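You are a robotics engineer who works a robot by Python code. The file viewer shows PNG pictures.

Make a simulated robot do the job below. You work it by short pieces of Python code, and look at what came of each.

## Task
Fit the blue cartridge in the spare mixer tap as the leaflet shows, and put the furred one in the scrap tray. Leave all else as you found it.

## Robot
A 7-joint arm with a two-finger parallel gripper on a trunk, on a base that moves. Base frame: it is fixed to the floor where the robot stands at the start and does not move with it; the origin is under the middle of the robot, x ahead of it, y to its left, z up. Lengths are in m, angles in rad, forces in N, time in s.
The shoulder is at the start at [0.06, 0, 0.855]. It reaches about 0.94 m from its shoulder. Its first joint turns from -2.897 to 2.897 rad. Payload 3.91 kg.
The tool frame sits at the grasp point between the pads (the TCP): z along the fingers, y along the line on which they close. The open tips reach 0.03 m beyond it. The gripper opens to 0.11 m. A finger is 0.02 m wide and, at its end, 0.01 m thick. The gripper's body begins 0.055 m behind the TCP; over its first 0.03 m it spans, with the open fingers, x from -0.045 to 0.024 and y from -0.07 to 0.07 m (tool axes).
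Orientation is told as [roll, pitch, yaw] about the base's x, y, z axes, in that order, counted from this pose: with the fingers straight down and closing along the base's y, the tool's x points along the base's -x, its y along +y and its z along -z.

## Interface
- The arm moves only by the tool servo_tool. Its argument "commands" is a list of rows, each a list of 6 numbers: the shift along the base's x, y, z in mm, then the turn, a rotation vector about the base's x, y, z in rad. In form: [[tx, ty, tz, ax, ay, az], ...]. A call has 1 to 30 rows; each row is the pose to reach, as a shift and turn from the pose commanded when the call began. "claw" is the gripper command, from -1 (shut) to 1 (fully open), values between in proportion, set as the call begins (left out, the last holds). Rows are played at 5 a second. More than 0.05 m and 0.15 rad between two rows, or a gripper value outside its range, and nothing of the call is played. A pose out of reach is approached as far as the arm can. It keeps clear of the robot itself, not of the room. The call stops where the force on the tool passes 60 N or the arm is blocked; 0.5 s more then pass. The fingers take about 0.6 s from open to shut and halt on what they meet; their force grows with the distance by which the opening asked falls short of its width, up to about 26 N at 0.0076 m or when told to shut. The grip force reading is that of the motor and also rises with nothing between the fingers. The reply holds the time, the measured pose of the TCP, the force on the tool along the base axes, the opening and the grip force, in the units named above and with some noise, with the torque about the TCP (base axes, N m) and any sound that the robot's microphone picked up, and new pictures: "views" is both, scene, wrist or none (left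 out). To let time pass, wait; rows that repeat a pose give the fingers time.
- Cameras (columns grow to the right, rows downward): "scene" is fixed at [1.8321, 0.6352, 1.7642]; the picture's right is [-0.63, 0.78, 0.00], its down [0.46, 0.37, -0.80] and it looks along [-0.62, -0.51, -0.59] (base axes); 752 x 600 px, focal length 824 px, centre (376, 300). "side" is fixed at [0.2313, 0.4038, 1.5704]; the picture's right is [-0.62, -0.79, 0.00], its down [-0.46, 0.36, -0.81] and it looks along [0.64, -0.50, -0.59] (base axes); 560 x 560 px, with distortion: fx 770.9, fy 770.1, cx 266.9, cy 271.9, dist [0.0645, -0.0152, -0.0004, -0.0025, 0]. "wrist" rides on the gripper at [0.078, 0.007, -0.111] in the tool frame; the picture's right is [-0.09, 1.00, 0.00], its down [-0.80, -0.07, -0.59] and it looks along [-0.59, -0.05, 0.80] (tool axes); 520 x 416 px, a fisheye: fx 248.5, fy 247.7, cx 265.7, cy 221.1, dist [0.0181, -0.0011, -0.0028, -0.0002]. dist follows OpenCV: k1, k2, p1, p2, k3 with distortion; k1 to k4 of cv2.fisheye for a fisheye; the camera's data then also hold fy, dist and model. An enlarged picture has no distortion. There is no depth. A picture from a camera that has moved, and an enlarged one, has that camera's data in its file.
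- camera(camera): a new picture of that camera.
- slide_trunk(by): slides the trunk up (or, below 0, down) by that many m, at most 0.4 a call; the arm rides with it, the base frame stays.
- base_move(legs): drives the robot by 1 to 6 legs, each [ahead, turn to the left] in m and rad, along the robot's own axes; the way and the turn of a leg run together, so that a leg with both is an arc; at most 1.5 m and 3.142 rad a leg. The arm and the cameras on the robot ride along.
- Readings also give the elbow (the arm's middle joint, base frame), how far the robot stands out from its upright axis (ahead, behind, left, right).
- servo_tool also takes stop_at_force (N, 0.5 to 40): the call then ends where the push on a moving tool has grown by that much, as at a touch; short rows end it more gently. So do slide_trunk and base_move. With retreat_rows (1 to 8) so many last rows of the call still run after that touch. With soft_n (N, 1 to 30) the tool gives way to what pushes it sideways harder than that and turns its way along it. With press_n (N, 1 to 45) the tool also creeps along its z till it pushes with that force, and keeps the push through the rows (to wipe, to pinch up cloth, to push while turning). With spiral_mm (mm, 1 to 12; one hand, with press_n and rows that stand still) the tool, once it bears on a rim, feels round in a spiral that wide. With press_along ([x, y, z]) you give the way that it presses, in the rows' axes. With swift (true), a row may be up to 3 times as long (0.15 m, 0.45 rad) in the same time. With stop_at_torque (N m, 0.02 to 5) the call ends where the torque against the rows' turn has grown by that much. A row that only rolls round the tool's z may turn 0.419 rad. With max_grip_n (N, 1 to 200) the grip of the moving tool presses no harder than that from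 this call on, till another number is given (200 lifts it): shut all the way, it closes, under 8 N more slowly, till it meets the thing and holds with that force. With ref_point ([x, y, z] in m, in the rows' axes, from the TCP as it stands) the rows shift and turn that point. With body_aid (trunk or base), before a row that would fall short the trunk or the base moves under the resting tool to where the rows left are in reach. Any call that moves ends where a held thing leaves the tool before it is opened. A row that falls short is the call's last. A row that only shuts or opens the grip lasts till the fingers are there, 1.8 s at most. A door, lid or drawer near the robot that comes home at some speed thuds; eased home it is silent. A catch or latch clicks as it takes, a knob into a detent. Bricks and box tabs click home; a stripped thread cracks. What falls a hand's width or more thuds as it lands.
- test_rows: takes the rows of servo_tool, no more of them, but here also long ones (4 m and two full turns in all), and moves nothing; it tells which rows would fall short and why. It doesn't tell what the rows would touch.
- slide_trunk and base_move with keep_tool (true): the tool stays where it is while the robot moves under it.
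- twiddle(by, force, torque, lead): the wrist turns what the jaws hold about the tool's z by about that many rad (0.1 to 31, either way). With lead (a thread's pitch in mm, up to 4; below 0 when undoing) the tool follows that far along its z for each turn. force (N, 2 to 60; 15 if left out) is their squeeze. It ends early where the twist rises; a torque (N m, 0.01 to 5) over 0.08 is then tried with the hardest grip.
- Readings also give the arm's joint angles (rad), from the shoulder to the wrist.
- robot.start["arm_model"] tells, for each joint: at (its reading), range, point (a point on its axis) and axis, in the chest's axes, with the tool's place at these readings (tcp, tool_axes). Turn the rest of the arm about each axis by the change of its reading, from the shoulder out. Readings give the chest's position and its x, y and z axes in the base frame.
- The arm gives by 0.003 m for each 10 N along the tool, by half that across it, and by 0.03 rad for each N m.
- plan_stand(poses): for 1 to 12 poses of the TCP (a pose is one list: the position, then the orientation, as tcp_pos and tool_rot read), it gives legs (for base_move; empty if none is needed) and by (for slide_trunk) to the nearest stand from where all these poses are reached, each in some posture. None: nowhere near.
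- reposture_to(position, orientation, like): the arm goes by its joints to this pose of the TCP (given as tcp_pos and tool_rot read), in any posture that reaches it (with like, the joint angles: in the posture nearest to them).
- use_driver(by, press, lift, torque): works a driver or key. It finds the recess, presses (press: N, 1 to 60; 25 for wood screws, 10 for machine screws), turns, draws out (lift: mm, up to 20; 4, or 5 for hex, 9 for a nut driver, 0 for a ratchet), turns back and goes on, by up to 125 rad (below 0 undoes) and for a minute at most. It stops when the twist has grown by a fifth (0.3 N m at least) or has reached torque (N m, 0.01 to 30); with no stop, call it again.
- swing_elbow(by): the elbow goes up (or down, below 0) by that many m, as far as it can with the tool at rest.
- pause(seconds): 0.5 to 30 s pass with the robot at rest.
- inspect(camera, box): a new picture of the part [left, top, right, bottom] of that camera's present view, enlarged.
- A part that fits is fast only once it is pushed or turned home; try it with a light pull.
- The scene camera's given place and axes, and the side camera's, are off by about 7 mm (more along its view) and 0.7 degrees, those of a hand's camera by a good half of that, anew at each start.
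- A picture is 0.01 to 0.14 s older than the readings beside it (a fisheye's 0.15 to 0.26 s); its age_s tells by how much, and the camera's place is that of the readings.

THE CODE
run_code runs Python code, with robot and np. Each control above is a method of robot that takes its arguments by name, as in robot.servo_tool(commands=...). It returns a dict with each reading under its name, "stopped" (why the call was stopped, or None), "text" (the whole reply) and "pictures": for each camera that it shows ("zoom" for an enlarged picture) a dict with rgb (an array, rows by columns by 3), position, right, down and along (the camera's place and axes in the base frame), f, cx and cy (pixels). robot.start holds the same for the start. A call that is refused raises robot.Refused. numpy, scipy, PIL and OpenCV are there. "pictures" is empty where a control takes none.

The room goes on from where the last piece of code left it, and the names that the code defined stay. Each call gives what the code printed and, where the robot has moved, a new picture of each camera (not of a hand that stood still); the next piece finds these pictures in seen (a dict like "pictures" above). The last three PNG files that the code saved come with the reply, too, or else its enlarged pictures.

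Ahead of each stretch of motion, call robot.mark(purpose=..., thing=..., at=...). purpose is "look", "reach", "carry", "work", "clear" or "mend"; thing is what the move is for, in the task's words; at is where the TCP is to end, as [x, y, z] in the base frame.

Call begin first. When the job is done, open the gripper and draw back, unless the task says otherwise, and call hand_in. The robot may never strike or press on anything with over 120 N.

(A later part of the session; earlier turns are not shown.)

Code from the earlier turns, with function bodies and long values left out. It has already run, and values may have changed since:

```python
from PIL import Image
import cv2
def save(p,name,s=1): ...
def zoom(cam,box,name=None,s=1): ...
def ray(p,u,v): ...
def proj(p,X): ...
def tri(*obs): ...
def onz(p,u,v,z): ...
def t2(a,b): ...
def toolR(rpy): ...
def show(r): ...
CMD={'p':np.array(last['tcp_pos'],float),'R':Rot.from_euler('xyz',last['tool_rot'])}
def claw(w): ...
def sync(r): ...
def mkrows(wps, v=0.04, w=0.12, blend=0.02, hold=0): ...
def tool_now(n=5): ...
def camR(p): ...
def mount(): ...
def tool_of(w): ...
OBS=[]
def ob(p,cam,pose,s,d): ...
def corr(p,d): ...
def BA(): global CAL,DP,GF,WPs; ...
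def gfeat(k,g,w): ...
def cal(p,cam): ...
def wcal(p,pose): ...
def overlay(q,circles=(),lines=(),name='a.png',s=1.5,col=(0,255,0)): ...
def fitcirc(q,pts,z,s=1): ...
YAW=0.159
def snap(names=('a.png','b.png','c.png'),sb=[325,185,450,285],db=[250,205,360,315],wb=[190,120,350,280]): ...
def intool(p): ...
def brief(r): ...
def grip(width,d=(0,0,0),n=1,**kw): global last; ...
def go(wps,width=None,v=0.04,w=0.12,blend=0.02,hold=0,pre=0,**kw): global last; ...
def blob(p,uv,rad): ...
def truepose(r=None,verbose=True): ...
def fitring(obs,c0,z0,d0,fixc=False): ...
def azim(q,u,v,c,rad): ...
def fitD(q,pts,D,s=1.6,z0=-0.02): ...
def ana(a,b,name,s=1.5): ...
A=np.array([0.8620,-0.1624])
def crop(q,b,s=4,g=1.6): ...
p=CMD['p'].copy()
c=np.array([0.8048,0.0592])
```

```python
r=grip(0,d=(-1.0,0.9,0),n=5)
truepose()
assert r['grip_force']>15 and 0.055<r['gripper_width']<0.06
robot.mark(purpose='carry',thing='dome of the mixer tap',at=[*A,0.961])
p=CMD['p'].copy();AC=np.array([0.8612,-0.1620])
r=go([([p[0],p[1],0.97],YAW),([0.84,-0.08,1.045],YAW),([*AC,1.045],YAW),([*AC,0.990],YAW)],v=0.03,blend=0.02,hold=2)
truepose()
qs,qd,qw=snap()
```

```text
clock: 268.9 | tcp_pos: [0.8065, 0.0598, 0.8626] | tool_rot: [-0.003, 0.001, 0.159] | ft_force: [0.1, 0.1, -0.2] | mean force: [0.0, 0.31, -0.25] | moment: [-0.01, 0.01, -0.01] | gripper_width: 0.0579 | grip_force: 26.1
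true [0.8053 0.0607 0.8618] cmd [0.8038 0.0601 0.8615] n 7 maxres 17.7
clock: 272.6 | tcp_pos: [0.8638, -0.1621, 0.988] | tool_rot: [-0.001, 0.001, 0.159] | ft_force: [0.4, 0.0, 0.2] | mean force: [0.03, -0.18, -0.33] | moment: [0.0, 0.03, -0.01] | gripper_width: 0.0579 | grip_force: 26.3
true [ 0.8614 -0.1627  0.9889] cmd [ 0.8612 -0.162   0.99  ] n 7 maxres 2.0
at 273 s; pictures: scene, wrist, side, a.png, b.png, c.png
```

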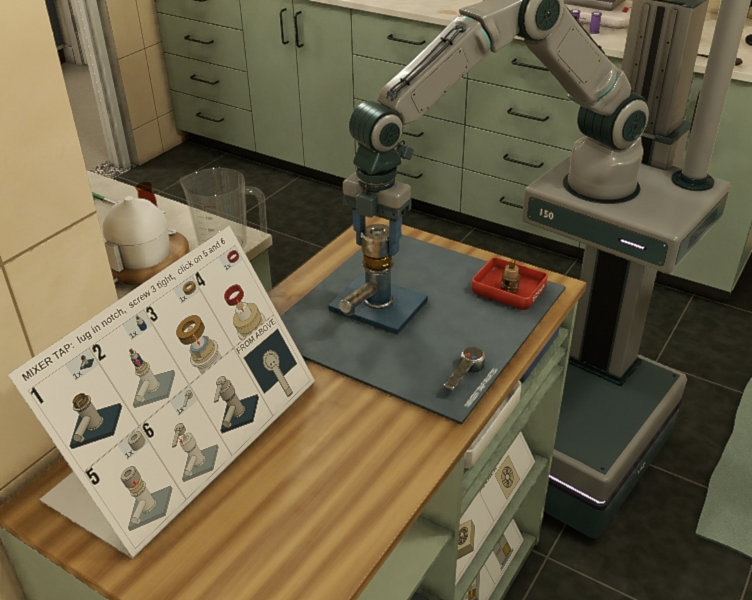

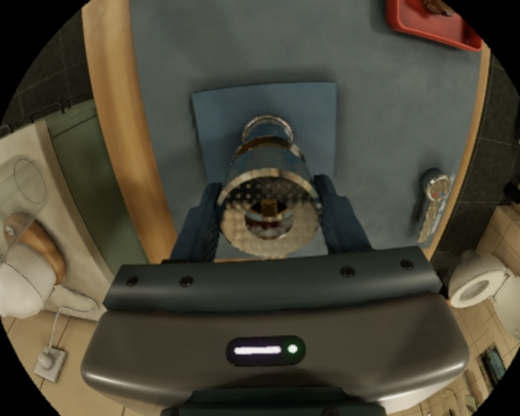

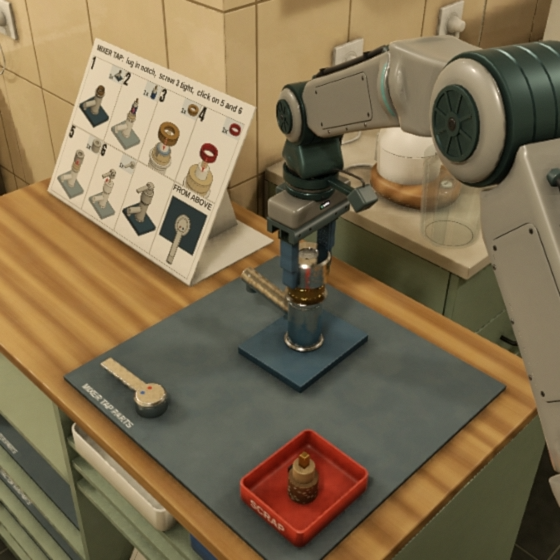

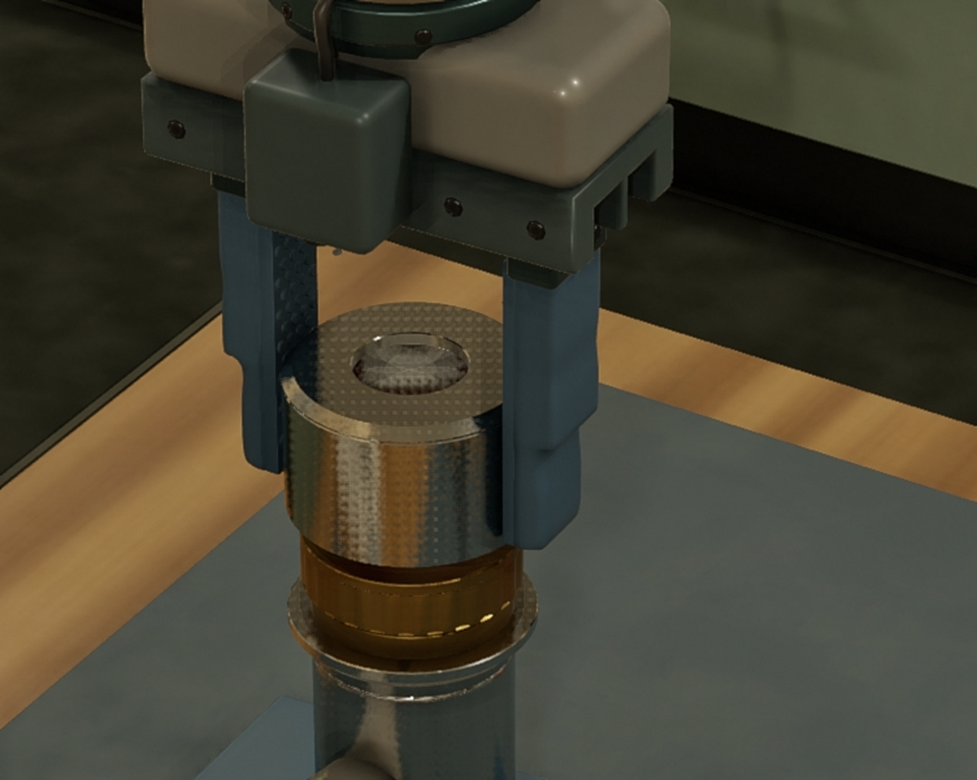

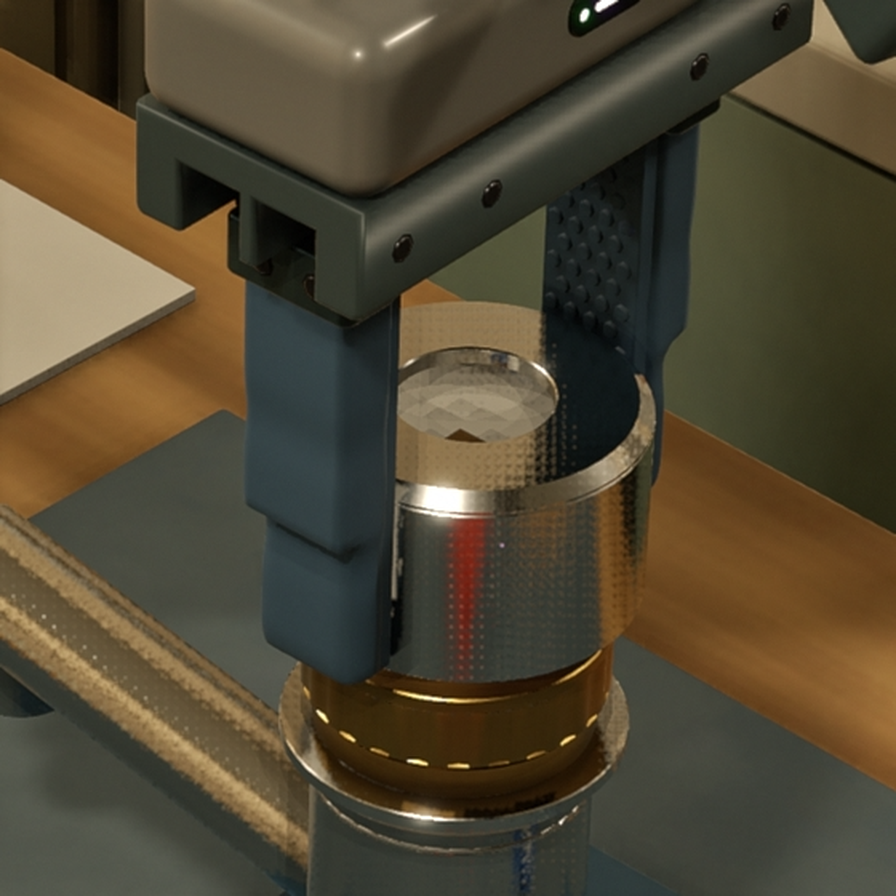

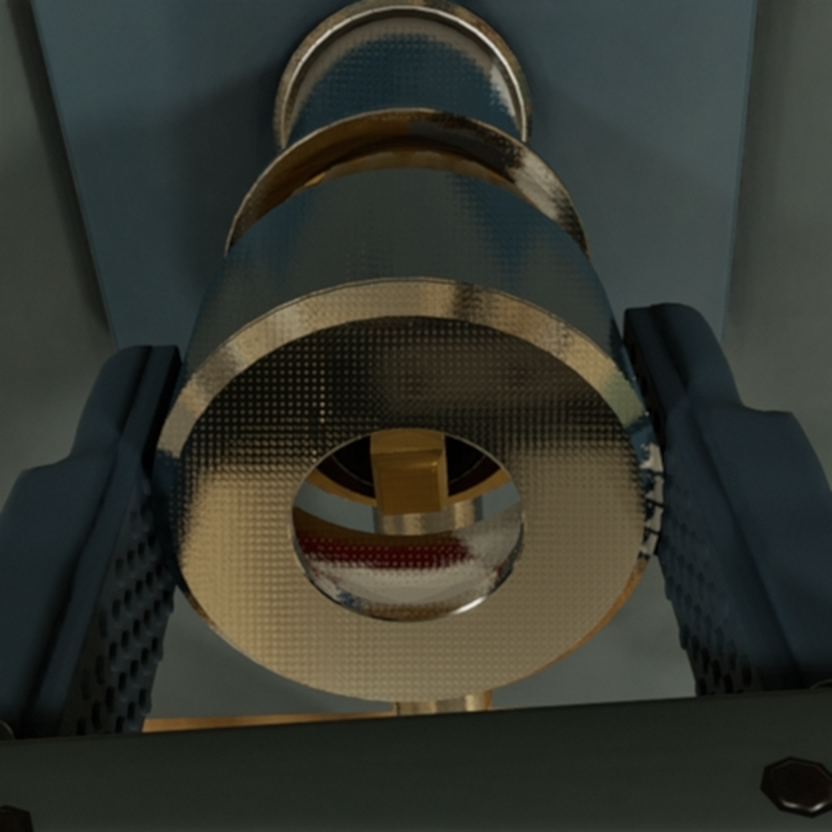

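```python
H=tri((qs,410/1.3,363/1.3),(qd,476/1.6,395/1.6));print(H)
d=np.clip(np.array([0.8623,-0.1623])-H[0][:2],-0.002,0.002);print(d)
robot.mark(purpose='work',thing='dome of the mixer tap',at=[*A,0.961])
c=CMD['p'][:2]+d
r=go([([*c,0.9895],YAW)],hold=0)
r=go([([*c,0.955],YAW)],v=0.003,stop_at_force=6,soft_n=3)
truepose()
qs,qd,qw=snap()
```

```text
(array([ 0.8607, -0.1633,  0.9924]), [0.0, 0.0])
[0.0016 0.001 ]
clock: 273.2 | tcp_pos: [0.8648, -0.162, 0.9873] | tool_rot: [-0.001, 0.001, 0.159] | ft_force: [-1.3, 0.1, -0.4] | moment: [0.02, 0.01, 0.03] | gripper_width: 0.0579 | grip_force: 26.2
clock: 276.1 | tcp_pos: [0.8642, -0.1634, 0.9605] | tool_rot: [-0.003, 0.001, 0.159] | ft_force: [-1.3, -1.3, -0.4] | moment: [-0.03, -0.03, -0.02] | gripper_width: 0.0579 | grip_force: 26.0 | heard: snap | stopped in row 13: the force on the tool changed by as much as was asked; the commanded pose now lies on the row's line, as far along as the tool got
true [ 0.8624 -0.1623  0.9607] cmd [ 0.8628 -0.161   0.9605] n 7 maxres 2.1
at 276 s; pictures: scene, wrist, side, a.png, b.png, c.png
```

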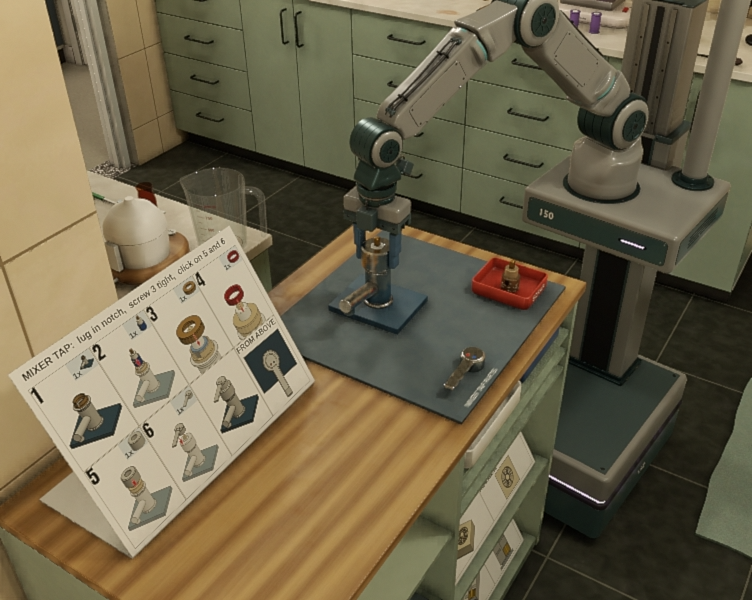

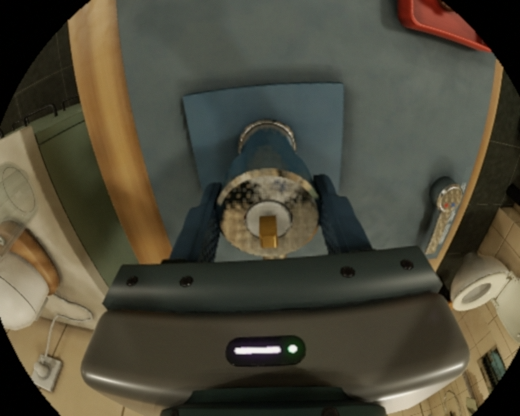

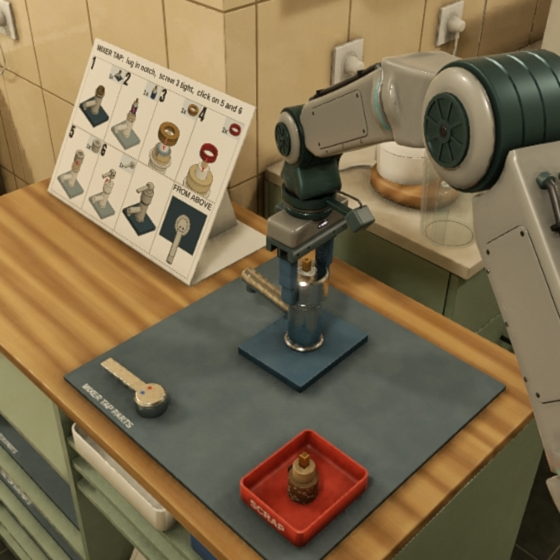

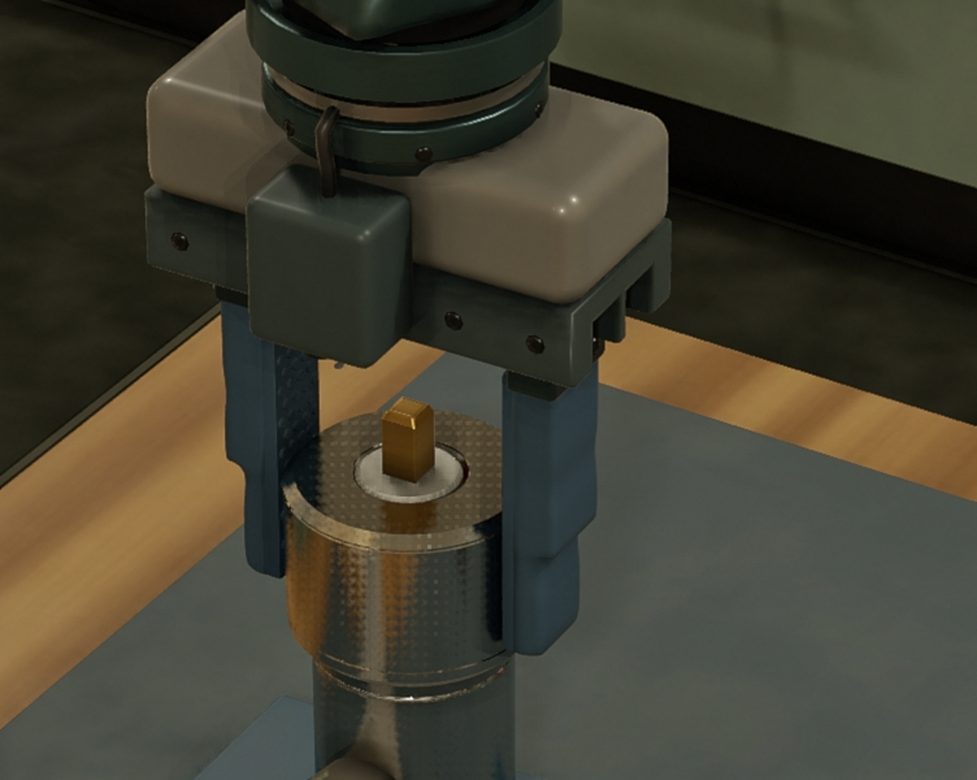

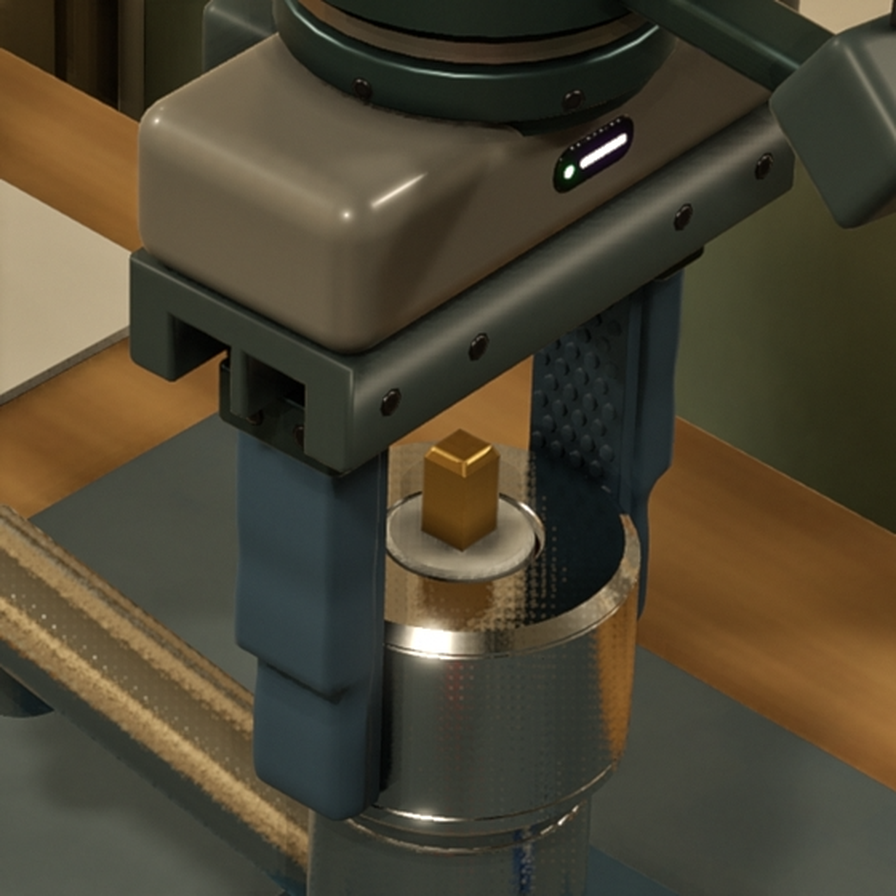

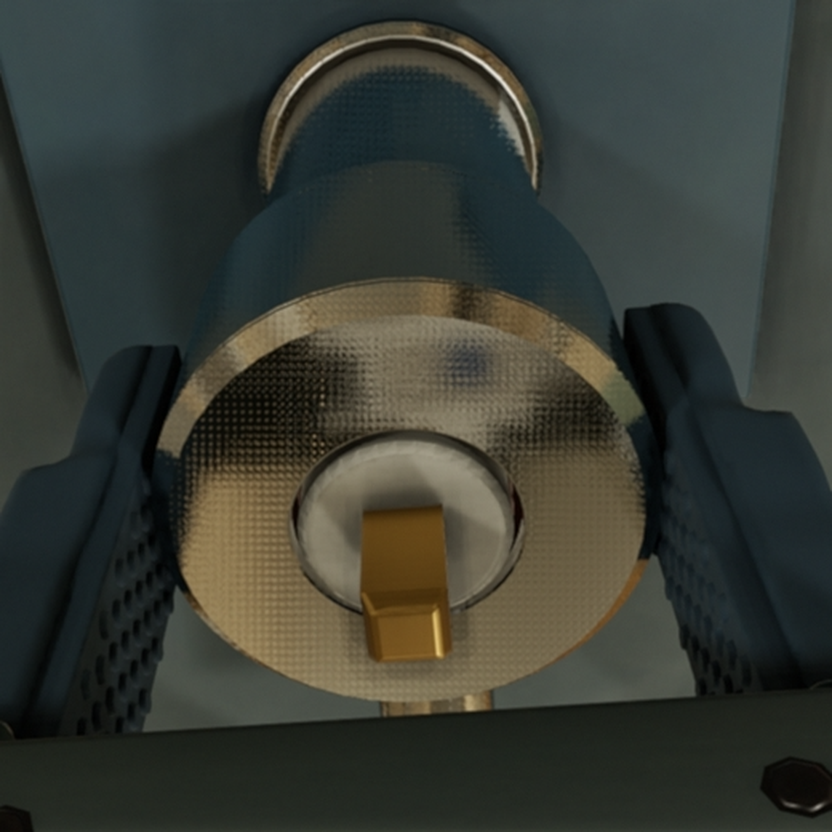

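```python
r=robot.servo_tool(commands=[[0,0,z,0,0,0] for z in (0.3,0.6,0.9,0.9,0.9,0.9)]);last=r;brief(r);CMD['p']=CMD['p']+[0,0,0.0009]
```

```text
clock: 277.4 | tcp_pos: [0.8643, -0.1634, 0.9605] | tool_rot: [-0.003, 0.001, 0.159] | ft_force: [-4.0, -0.8, -3.6] | mean force: [-4.0, -0.39, -3.48] | moment: [-0.06, -0.09, -0.02] | gripper_width: 0.0579 | grip_force: 25.9
at 277 s; pictures: scene, wrist, side
```

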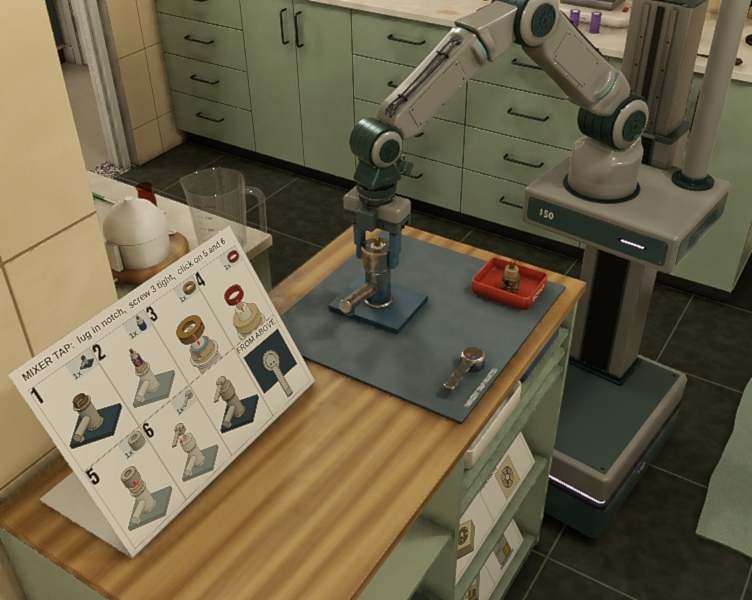

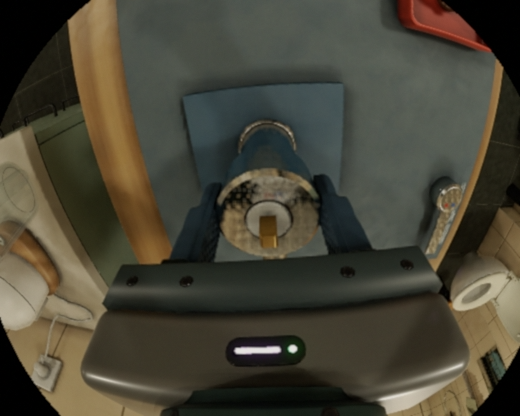

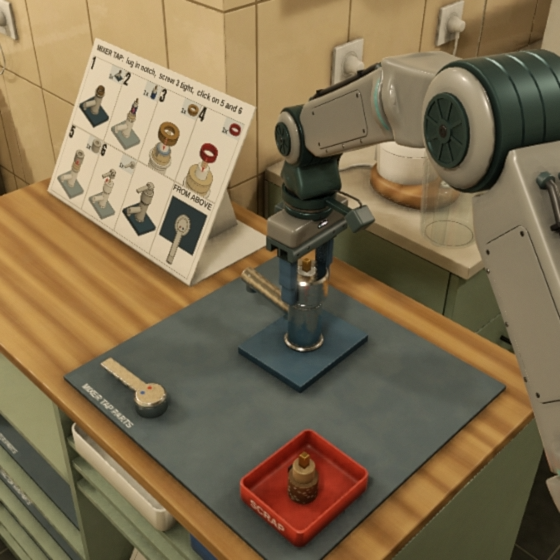

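```python
ql=cal(zoom('scene',[425,335,500,395],'a.png',1.3),'scene');qm=cal(zoom('side',[95,345,175,425],'b.png',1.6),'side')
def dot(q,col):
    a=q['rgb'].astype(float);R,G,B=a[...,0],a[...,1],a[...,2]
    m=((R>1.9*G)&(R>1.9*B)&(R>50)) if col=='r' else ((B>1.35*R)&(B>1.2*G)&(B>55))
    n,l,st,ce=cv2.connectedComponentsWithStats(m.astype(np.uint8))
    return [(ce[i].round(1),st[i,4],st[i,2],st[i,3]) for i in range(1,n) if st[i,4]>40]
for q in(ql,qm):print(dot(q,'r'),dot(q,'b'))
qt=intool(qw)
def stemyaw(qt,pts,z):
    P=np.array([onz(qt,u/1.6,v/1.6,z) for u,v in pts]);d=P[1]-P[0]+P[2]-P[3];e=P[3]-P[0]+P[2]-P[1]
    return np.arctan2(-d[0],d[1]).round(3),np.arctan2(e[1],e[0]).round(3),P.mean(0)
print(stemyaw(qt,[(361,595),(448,590),(451,657),(369,661)],0.019))
Image.fromarray(crop(qw,[200,290,310,430],6,1.5)).save('c.png')
```

```text
[(array([428.4, 198.6]), np.int32(697), np.int32(36), np.int32(24))] [(array([492.6, 220.6]), np.int32(657), np.int32(36), np.int32(24))]
[(array([380.8, 298.8]), np.int32(564), np.int32(31), np.int32(23))] [(array([331. , 332.2]), np.int32(519), np.int32(31), np.int32(22))]
(np.float64(-0.019), np.float64(-0.016), array([ 0.0006, -0.0003,  0.019 ]))
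at 277 s; pictures: a.png, b.png, c.png
```

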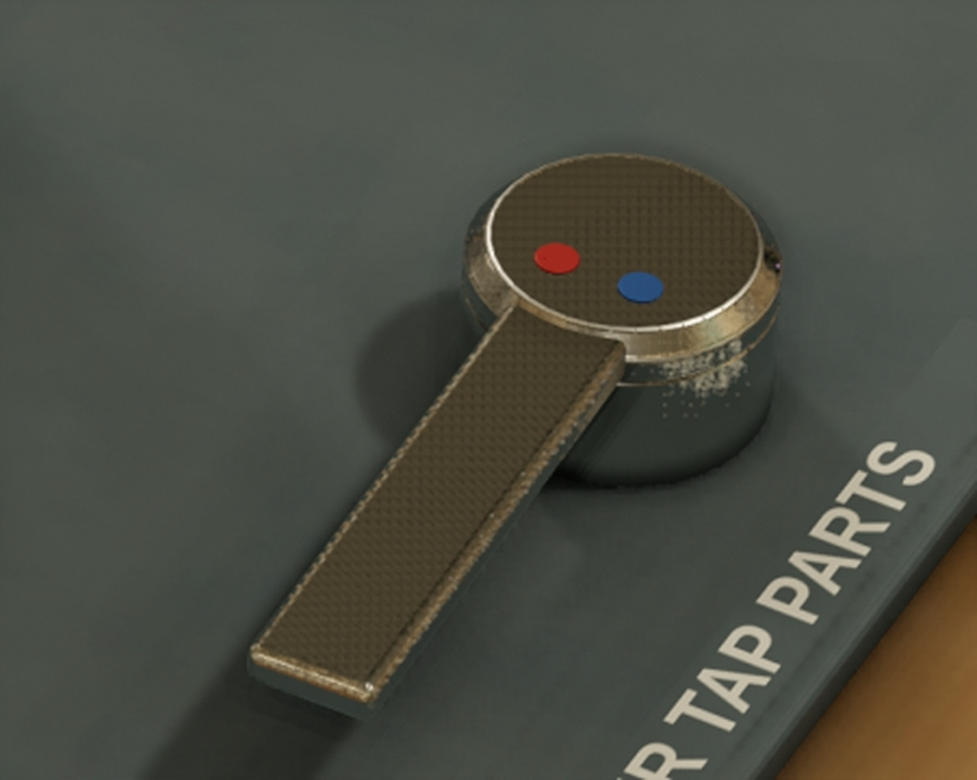

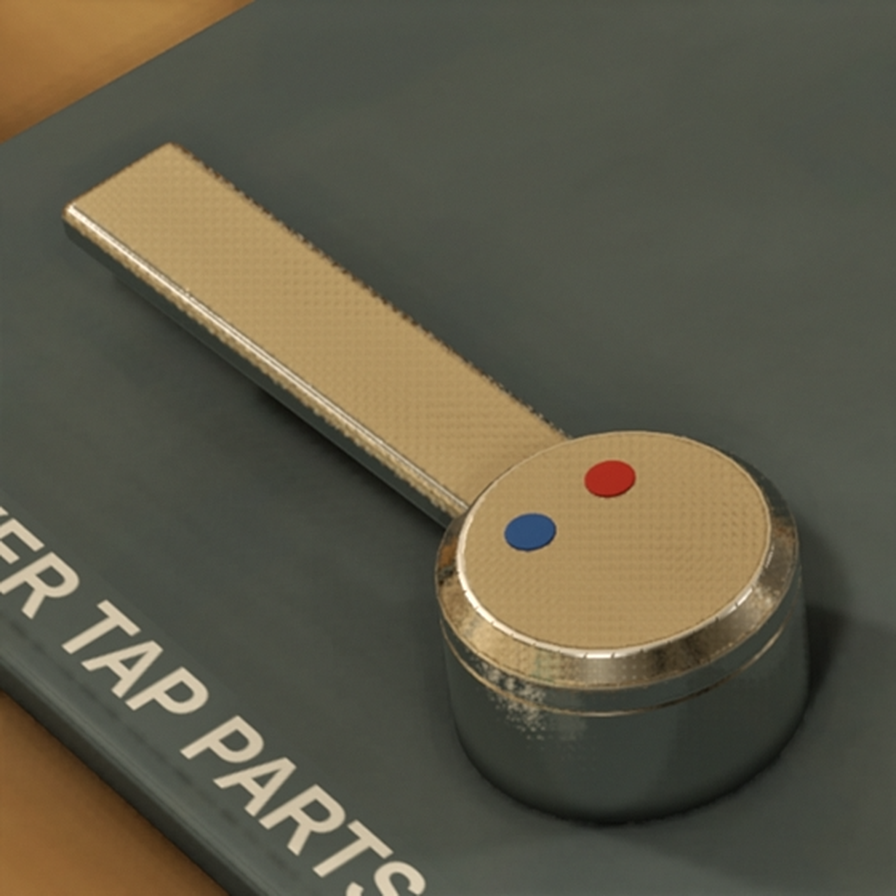

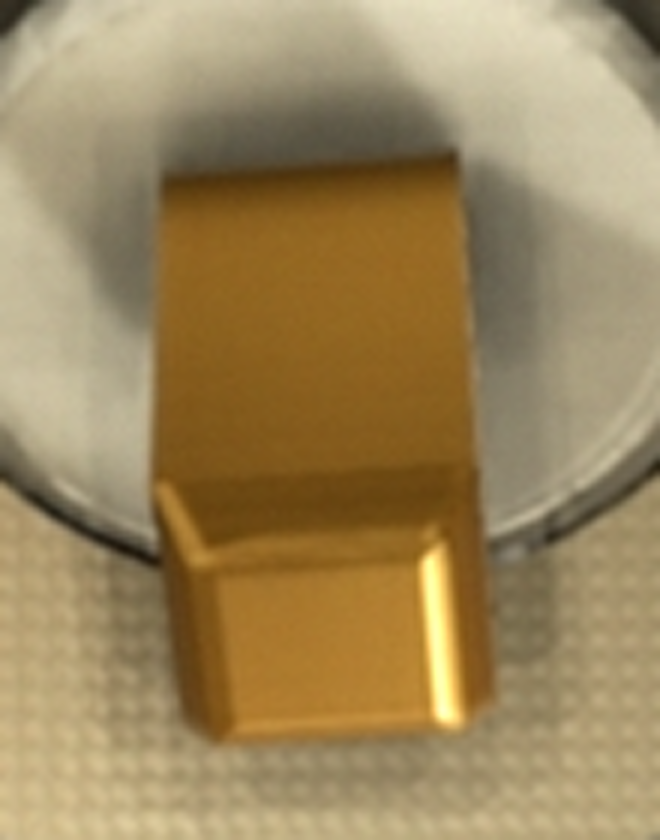

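```python
Pr=tri((ql,428.4,198.6),(qm,380.8,298.8));Pb=tri((ql,492.6,220.6),(qm,331,332.2));print(Pr,Pb)
d=Pb[0]-Pr[0];ly=np.arctan2(-d[0],d[1]);LC=(Pr[0]+Pb[0])/2-0.008*np.array([np.cos(YAW),np.sin(YAW),0]);print(ly,LC)
robot.mark(purpose='clear',thing='dome of the mixer tap',at=[*A,1.035])
r=grip(0.072)
robot.mark(purpose='reach',thing='lever of the mixer tap',at=[LC[0],LC[1],0.861])
p=CMD['p'].copy();c=LC[:2]+[-0.0008,-0.0003]
r=go([([p[0],p[1],1.04],YAW),([0.88,-0.03,1.02],YAW),([*c,0.95],YAW),([*c,0.8605],YAW)],v=0.035,blend=0.025,hold=2)
truepose()
qw=zoom('wrist',[190,120,350,280],'c.png',1.6)
qs=cal(zoom('scene',[325,205,450,305],'a.png',1.3),'scene')
print(dot(qw,'r'),dot(qw,'b'))
```

```text
(array([0.9028, 0.0674, 0.8538]), [0.1, 0.1]) (array([0.9009, 0.0792, 0.8538]), [0.1, 0.1])
0.16021575603520774 [0.894  0.0721 0.8538]
clock: 278.4 | tcp_pos: [0.8644, -0.1632, 0.9604] | tool_rot: [-0.003, 0.001, 0.159] | ft_force: [0.5, 0.6, -0.1] | mean force: [-0.26, -0.42, 0.11] | moment: [-0.03, 0.0, -0.01] | gripper_width: 0.072 | grip_force: 0.1
clock: 281.8 | tcp_pos: [0.8964, 0.0707, 0.8593] | tool_rot: [-0.003, 0.001, 0.159] | ft_force: [0.2, -0.1, -0.2] | mean force: [-0.09, 0.22, -0.01] | moment: [0.02, -0.03, 0.02] | gripper_width: 0.072 | grip_force: 0.1
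true [0.8953 0.0702 0.8603] cmd [0.8932 0.0718 0.8605] n 5 maxres 0.9
[(array([236.3, 330.4]), np.int32(530), np.int32(28), np.int32(24))] [(array([295.7, 326.6]), np.int32(472), np.int32(27), np.int32(22))]
at 282 s; pictures: scene, wrist, side, c.png, a.png
```

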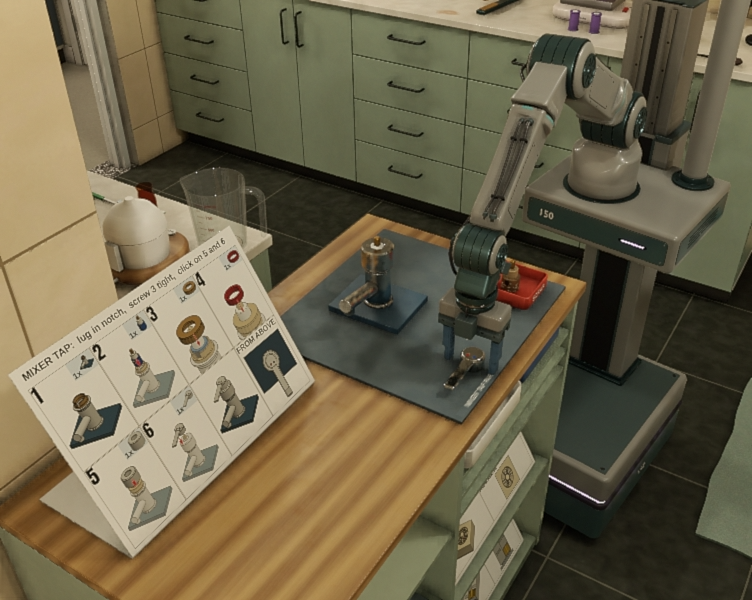

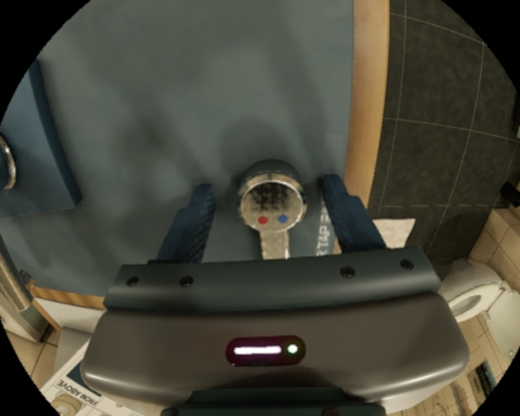

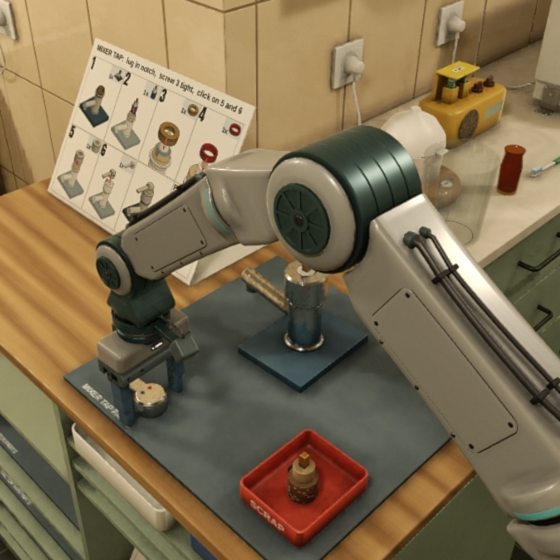

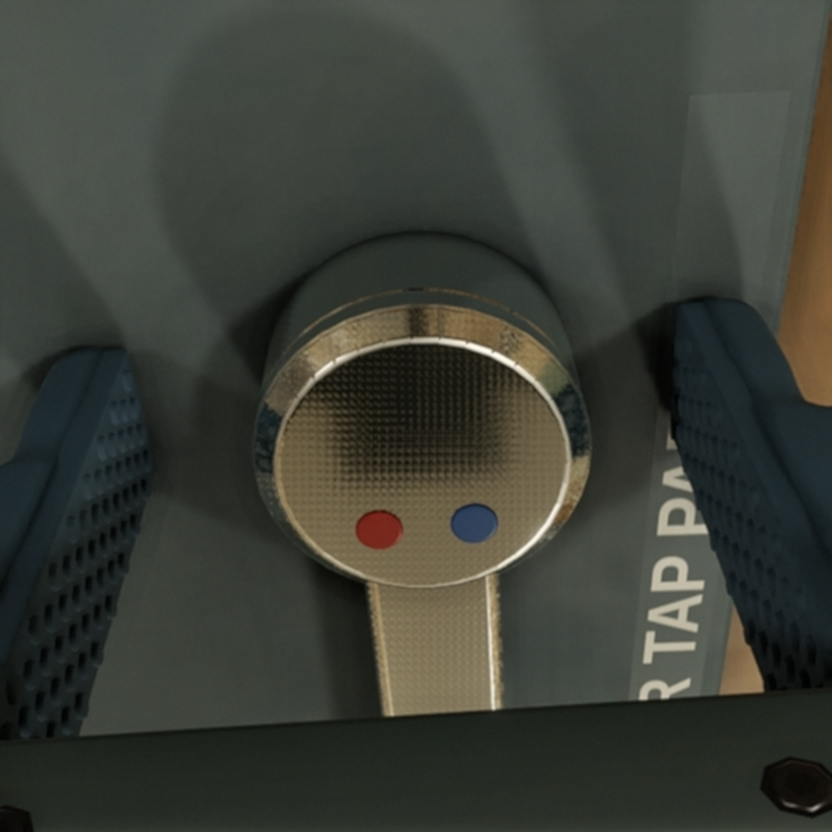

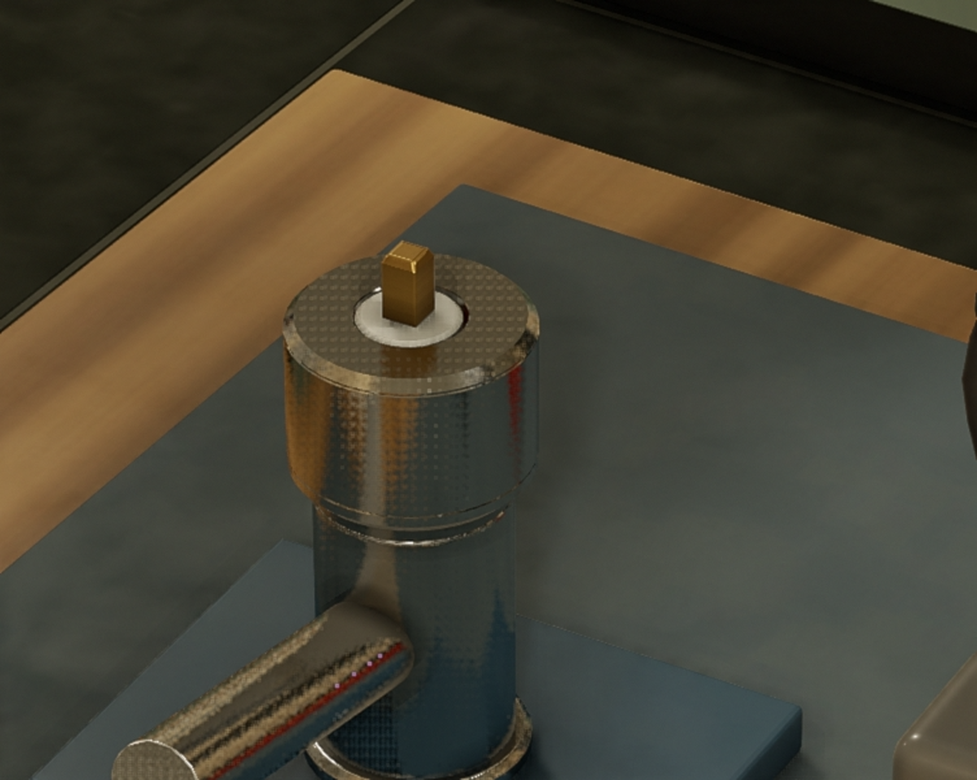

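```python
r=grip(0,d=(-1.6,1.7,0.3),n=5)
truepose()
assert r['grip_force']>15 and 0.038<r['gripper_width']<0.044
robot.mark(purpose='carry',thing='lever of the mixer tap',at=[*A,0.997])
p=CMD['p'].copy();AC=np.array([0.8612,-0.1614])
r=go([([p[0],p[1],0.98],YAW),([0.872,-0.06,1.05],YAW),([*AC,1.05],YAW),([*AC,1.021],YAW)],v=0.03,blend=0.02,hold=3)
truepose()
qs,qd,qw=snap()
for q in(qs,qd,qw):print(dot(q,'r'),dot(q,'b'))
```

```text
clock: 282.9 | tcp_pos: [0.8948, 0.0705, 0.8604] | tool_rot: [-0.003, 0.001, 0.159] | ft_force: [-0.2, -0.6, 0.1] | mean force: [0.04, 0.08, -0.24] | moment: [-0.01, -0.02, 0.0] | gripper_width: 0.041 | grip_force: 25.6
true [0.8933 0.0719 0.8617] cmd [0.8916 0.0735 0.8608] n 5 maxres 1.2
clock: 286.8 | tcp_pos: [0.8632, -0.1663, 1.0201] | tool_rot: [-0.003, 0.001, 0.159] | ft_force: [-0.4, 0.1, -1.1] | mean force: [-0.11, 0.12, -1.31] | moment: [-0.01, 0.01, -0.03] | gripper_width: 0.041 | grip_force: 25.8
true [ 0.8625 -0.1656  1.021 ] cmd [ 0.8612 -0.1614  1.021 ] n 7 maxres 1.4
[(array([273.7, 223.9]), np.int32(172), np.int32(20), np.int32(11)), (array([213.4, 347.3]), np.int32(518), np.int32(91), np.int32(87)), (array([395.5, 415.9]), np.int32(187), np.int32(10), np.int32(30))] [(array([309.3, 233.6]), np.int32(137), np.int32(18), np.int32(10))]
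[(array([294.9, 152.2]), np.int32(208), np.int32(23), np.int32(12)), (array([303.4, 234.9]), np.int32(142), np.int32(21), np.int32(9)), (array([300.8, 269.9]), np.int32(964), np.int32(22), np.int32(56))] []
[(array([227.2, 332.8]), np.int32(497), np.int32(28), np.int32(23))] [(array([286.5, 328.5]), np.int32(463), np.int32(28), np.int32(22))]
at 287 s; pictures: scene, wrist, side, a.png, b.png, c.png
```

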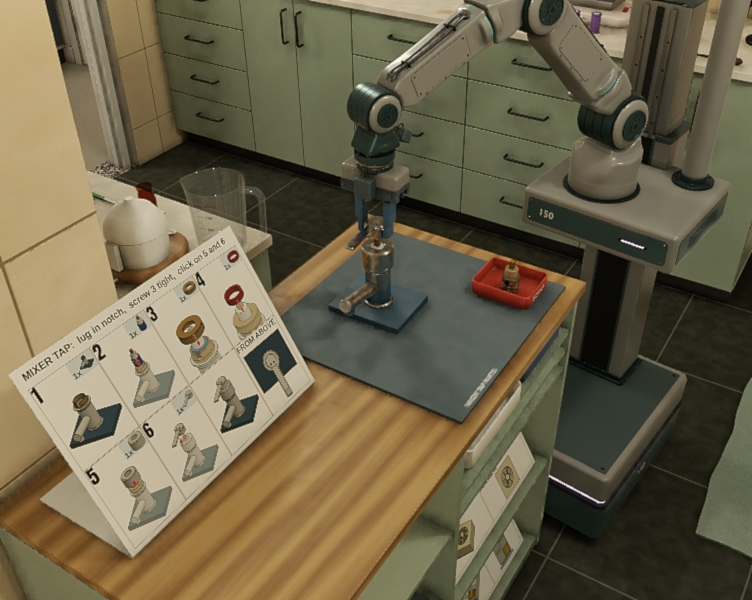

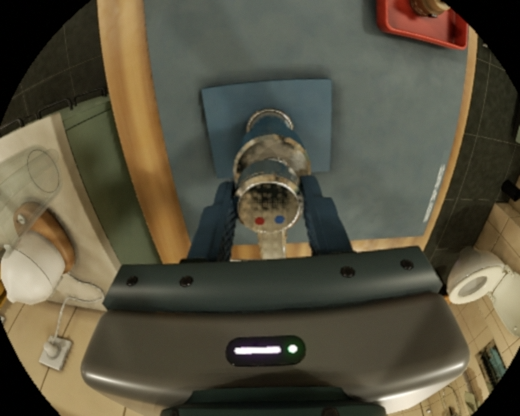

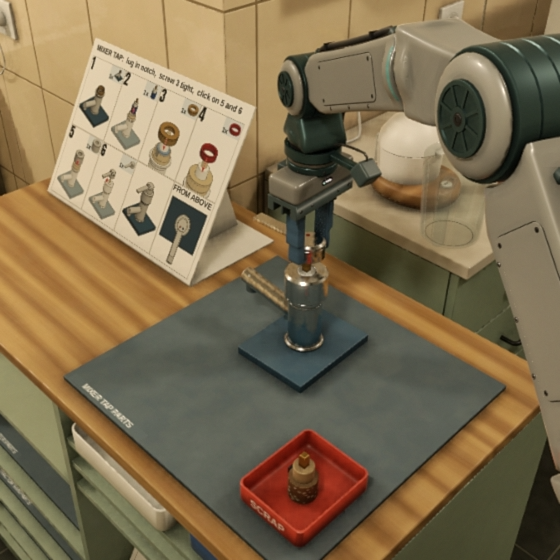

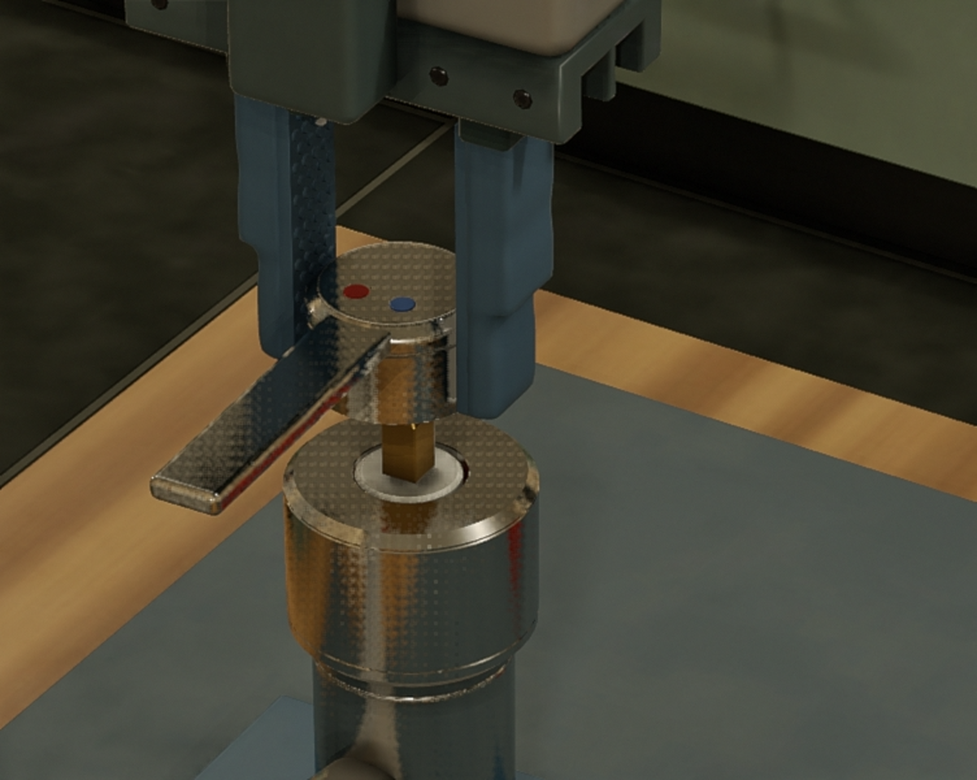

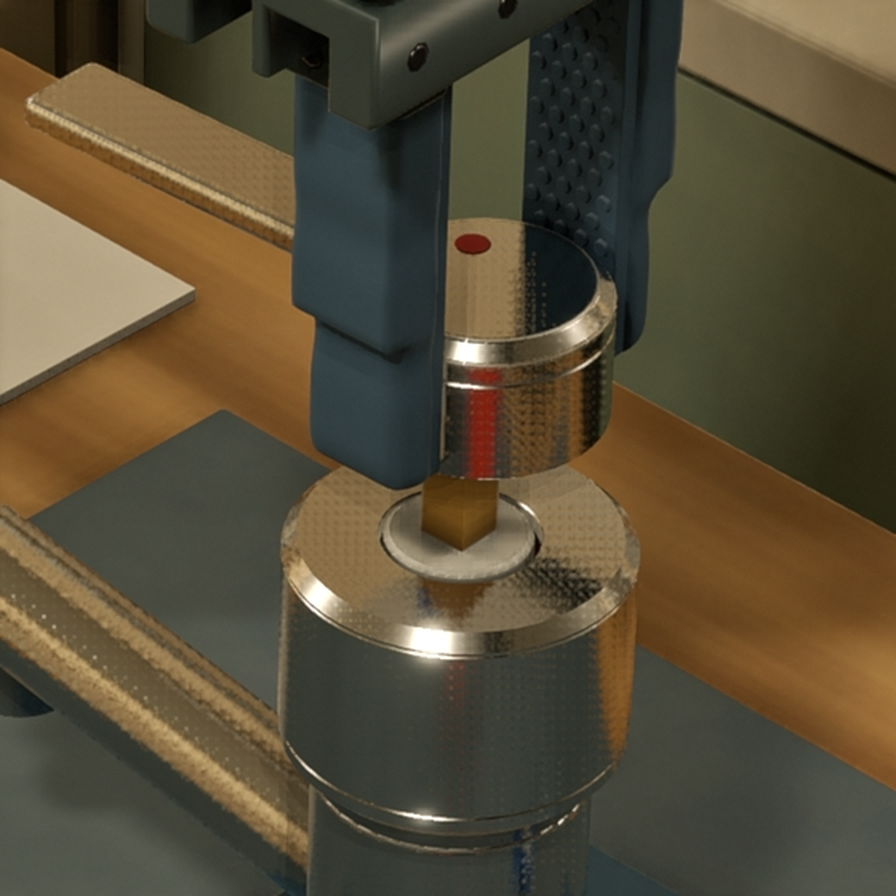

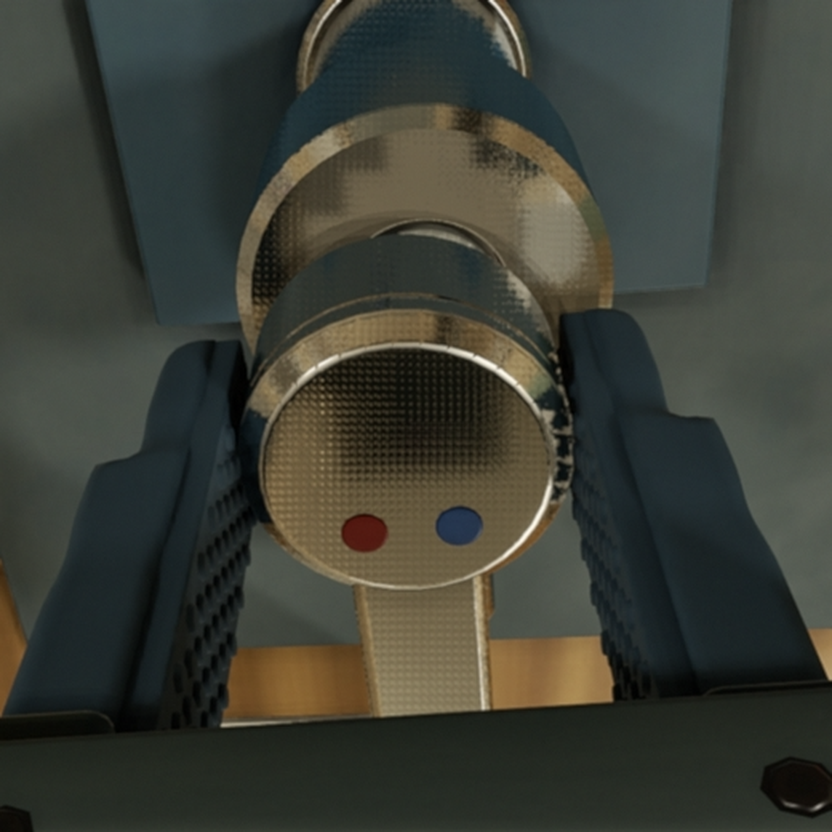

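```python
p3s=[o[0] for o in OBS if o[1]=='scene' and o[2]==3][0];p3d=[o[0] for o in OBS if o[1]=='side' and o[2]==3][0]
def reddot(qs,qd,guess):
    o=[]
    for q in(qs,qd):
        g=proj(q,guess);c=min(dot(q,'r'),key=lambda t:np.linalg.norm(t[0]-g))[0];o.append((q,*c))
    return tri(*o)
R_old=reddot(cal(p3s,'scene'),cal(p3d,'side'),[0.871,-0.1674,0.990]);print(R_old)
TGT=R_old[0][:2]+[0.0002,0.0003]
Rn=reddot(qs,qd,[0.871,-0.170,1.014]);print(Rn);d=np.clip(TGT-Rn[0][:2],-0.004,0.004);print(d)
robot.mark(purpose='work',thing='lever of the mixer tap',at=[*A,0.997])
c=CMD['p'][:2]+d*0.85
r=go([([*c,1.018],YAW)],hold=3)
truepose()
qs,qd,qw=snap()
Rn=reddot(qs,qd,[0.871,-0.167,1.011]);print(Rn,TGT-Rn[0][:2])
```

```text
(array([ 0.8711, -0.1675,  0.9904]), [0.0, 0.0])
(array([ 0.8709, -0.1704,  1.0137]), [0.1, 0.1])
[0.0004 0.0032]
clock: 287.9 | tcp_pos: [0.864, -0.1621, 1.0183] | tool_rot: [-0.003, 0.001, 0.159] | ft_force: [-0.1, 0.9, -1.2] | mean force: [0.15, 0.05, -1.14] | moment: [-0.01, 0.02, 0.0] | gripper_width: 0.041 | grip_force: 26.1
true [ 0.8624 -0.1612  1.0186] cmd [ 0.8615 -0.1587  1.018 ] n 7 maxres 1.8
(array([ 0.8708, -0.166 ,  1.0113]), [0.0, 0.0]) [ 0.0005 -0.0011]
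at 288 s; pictures: scene, wrist, side, a.png, b.png, c.png
```

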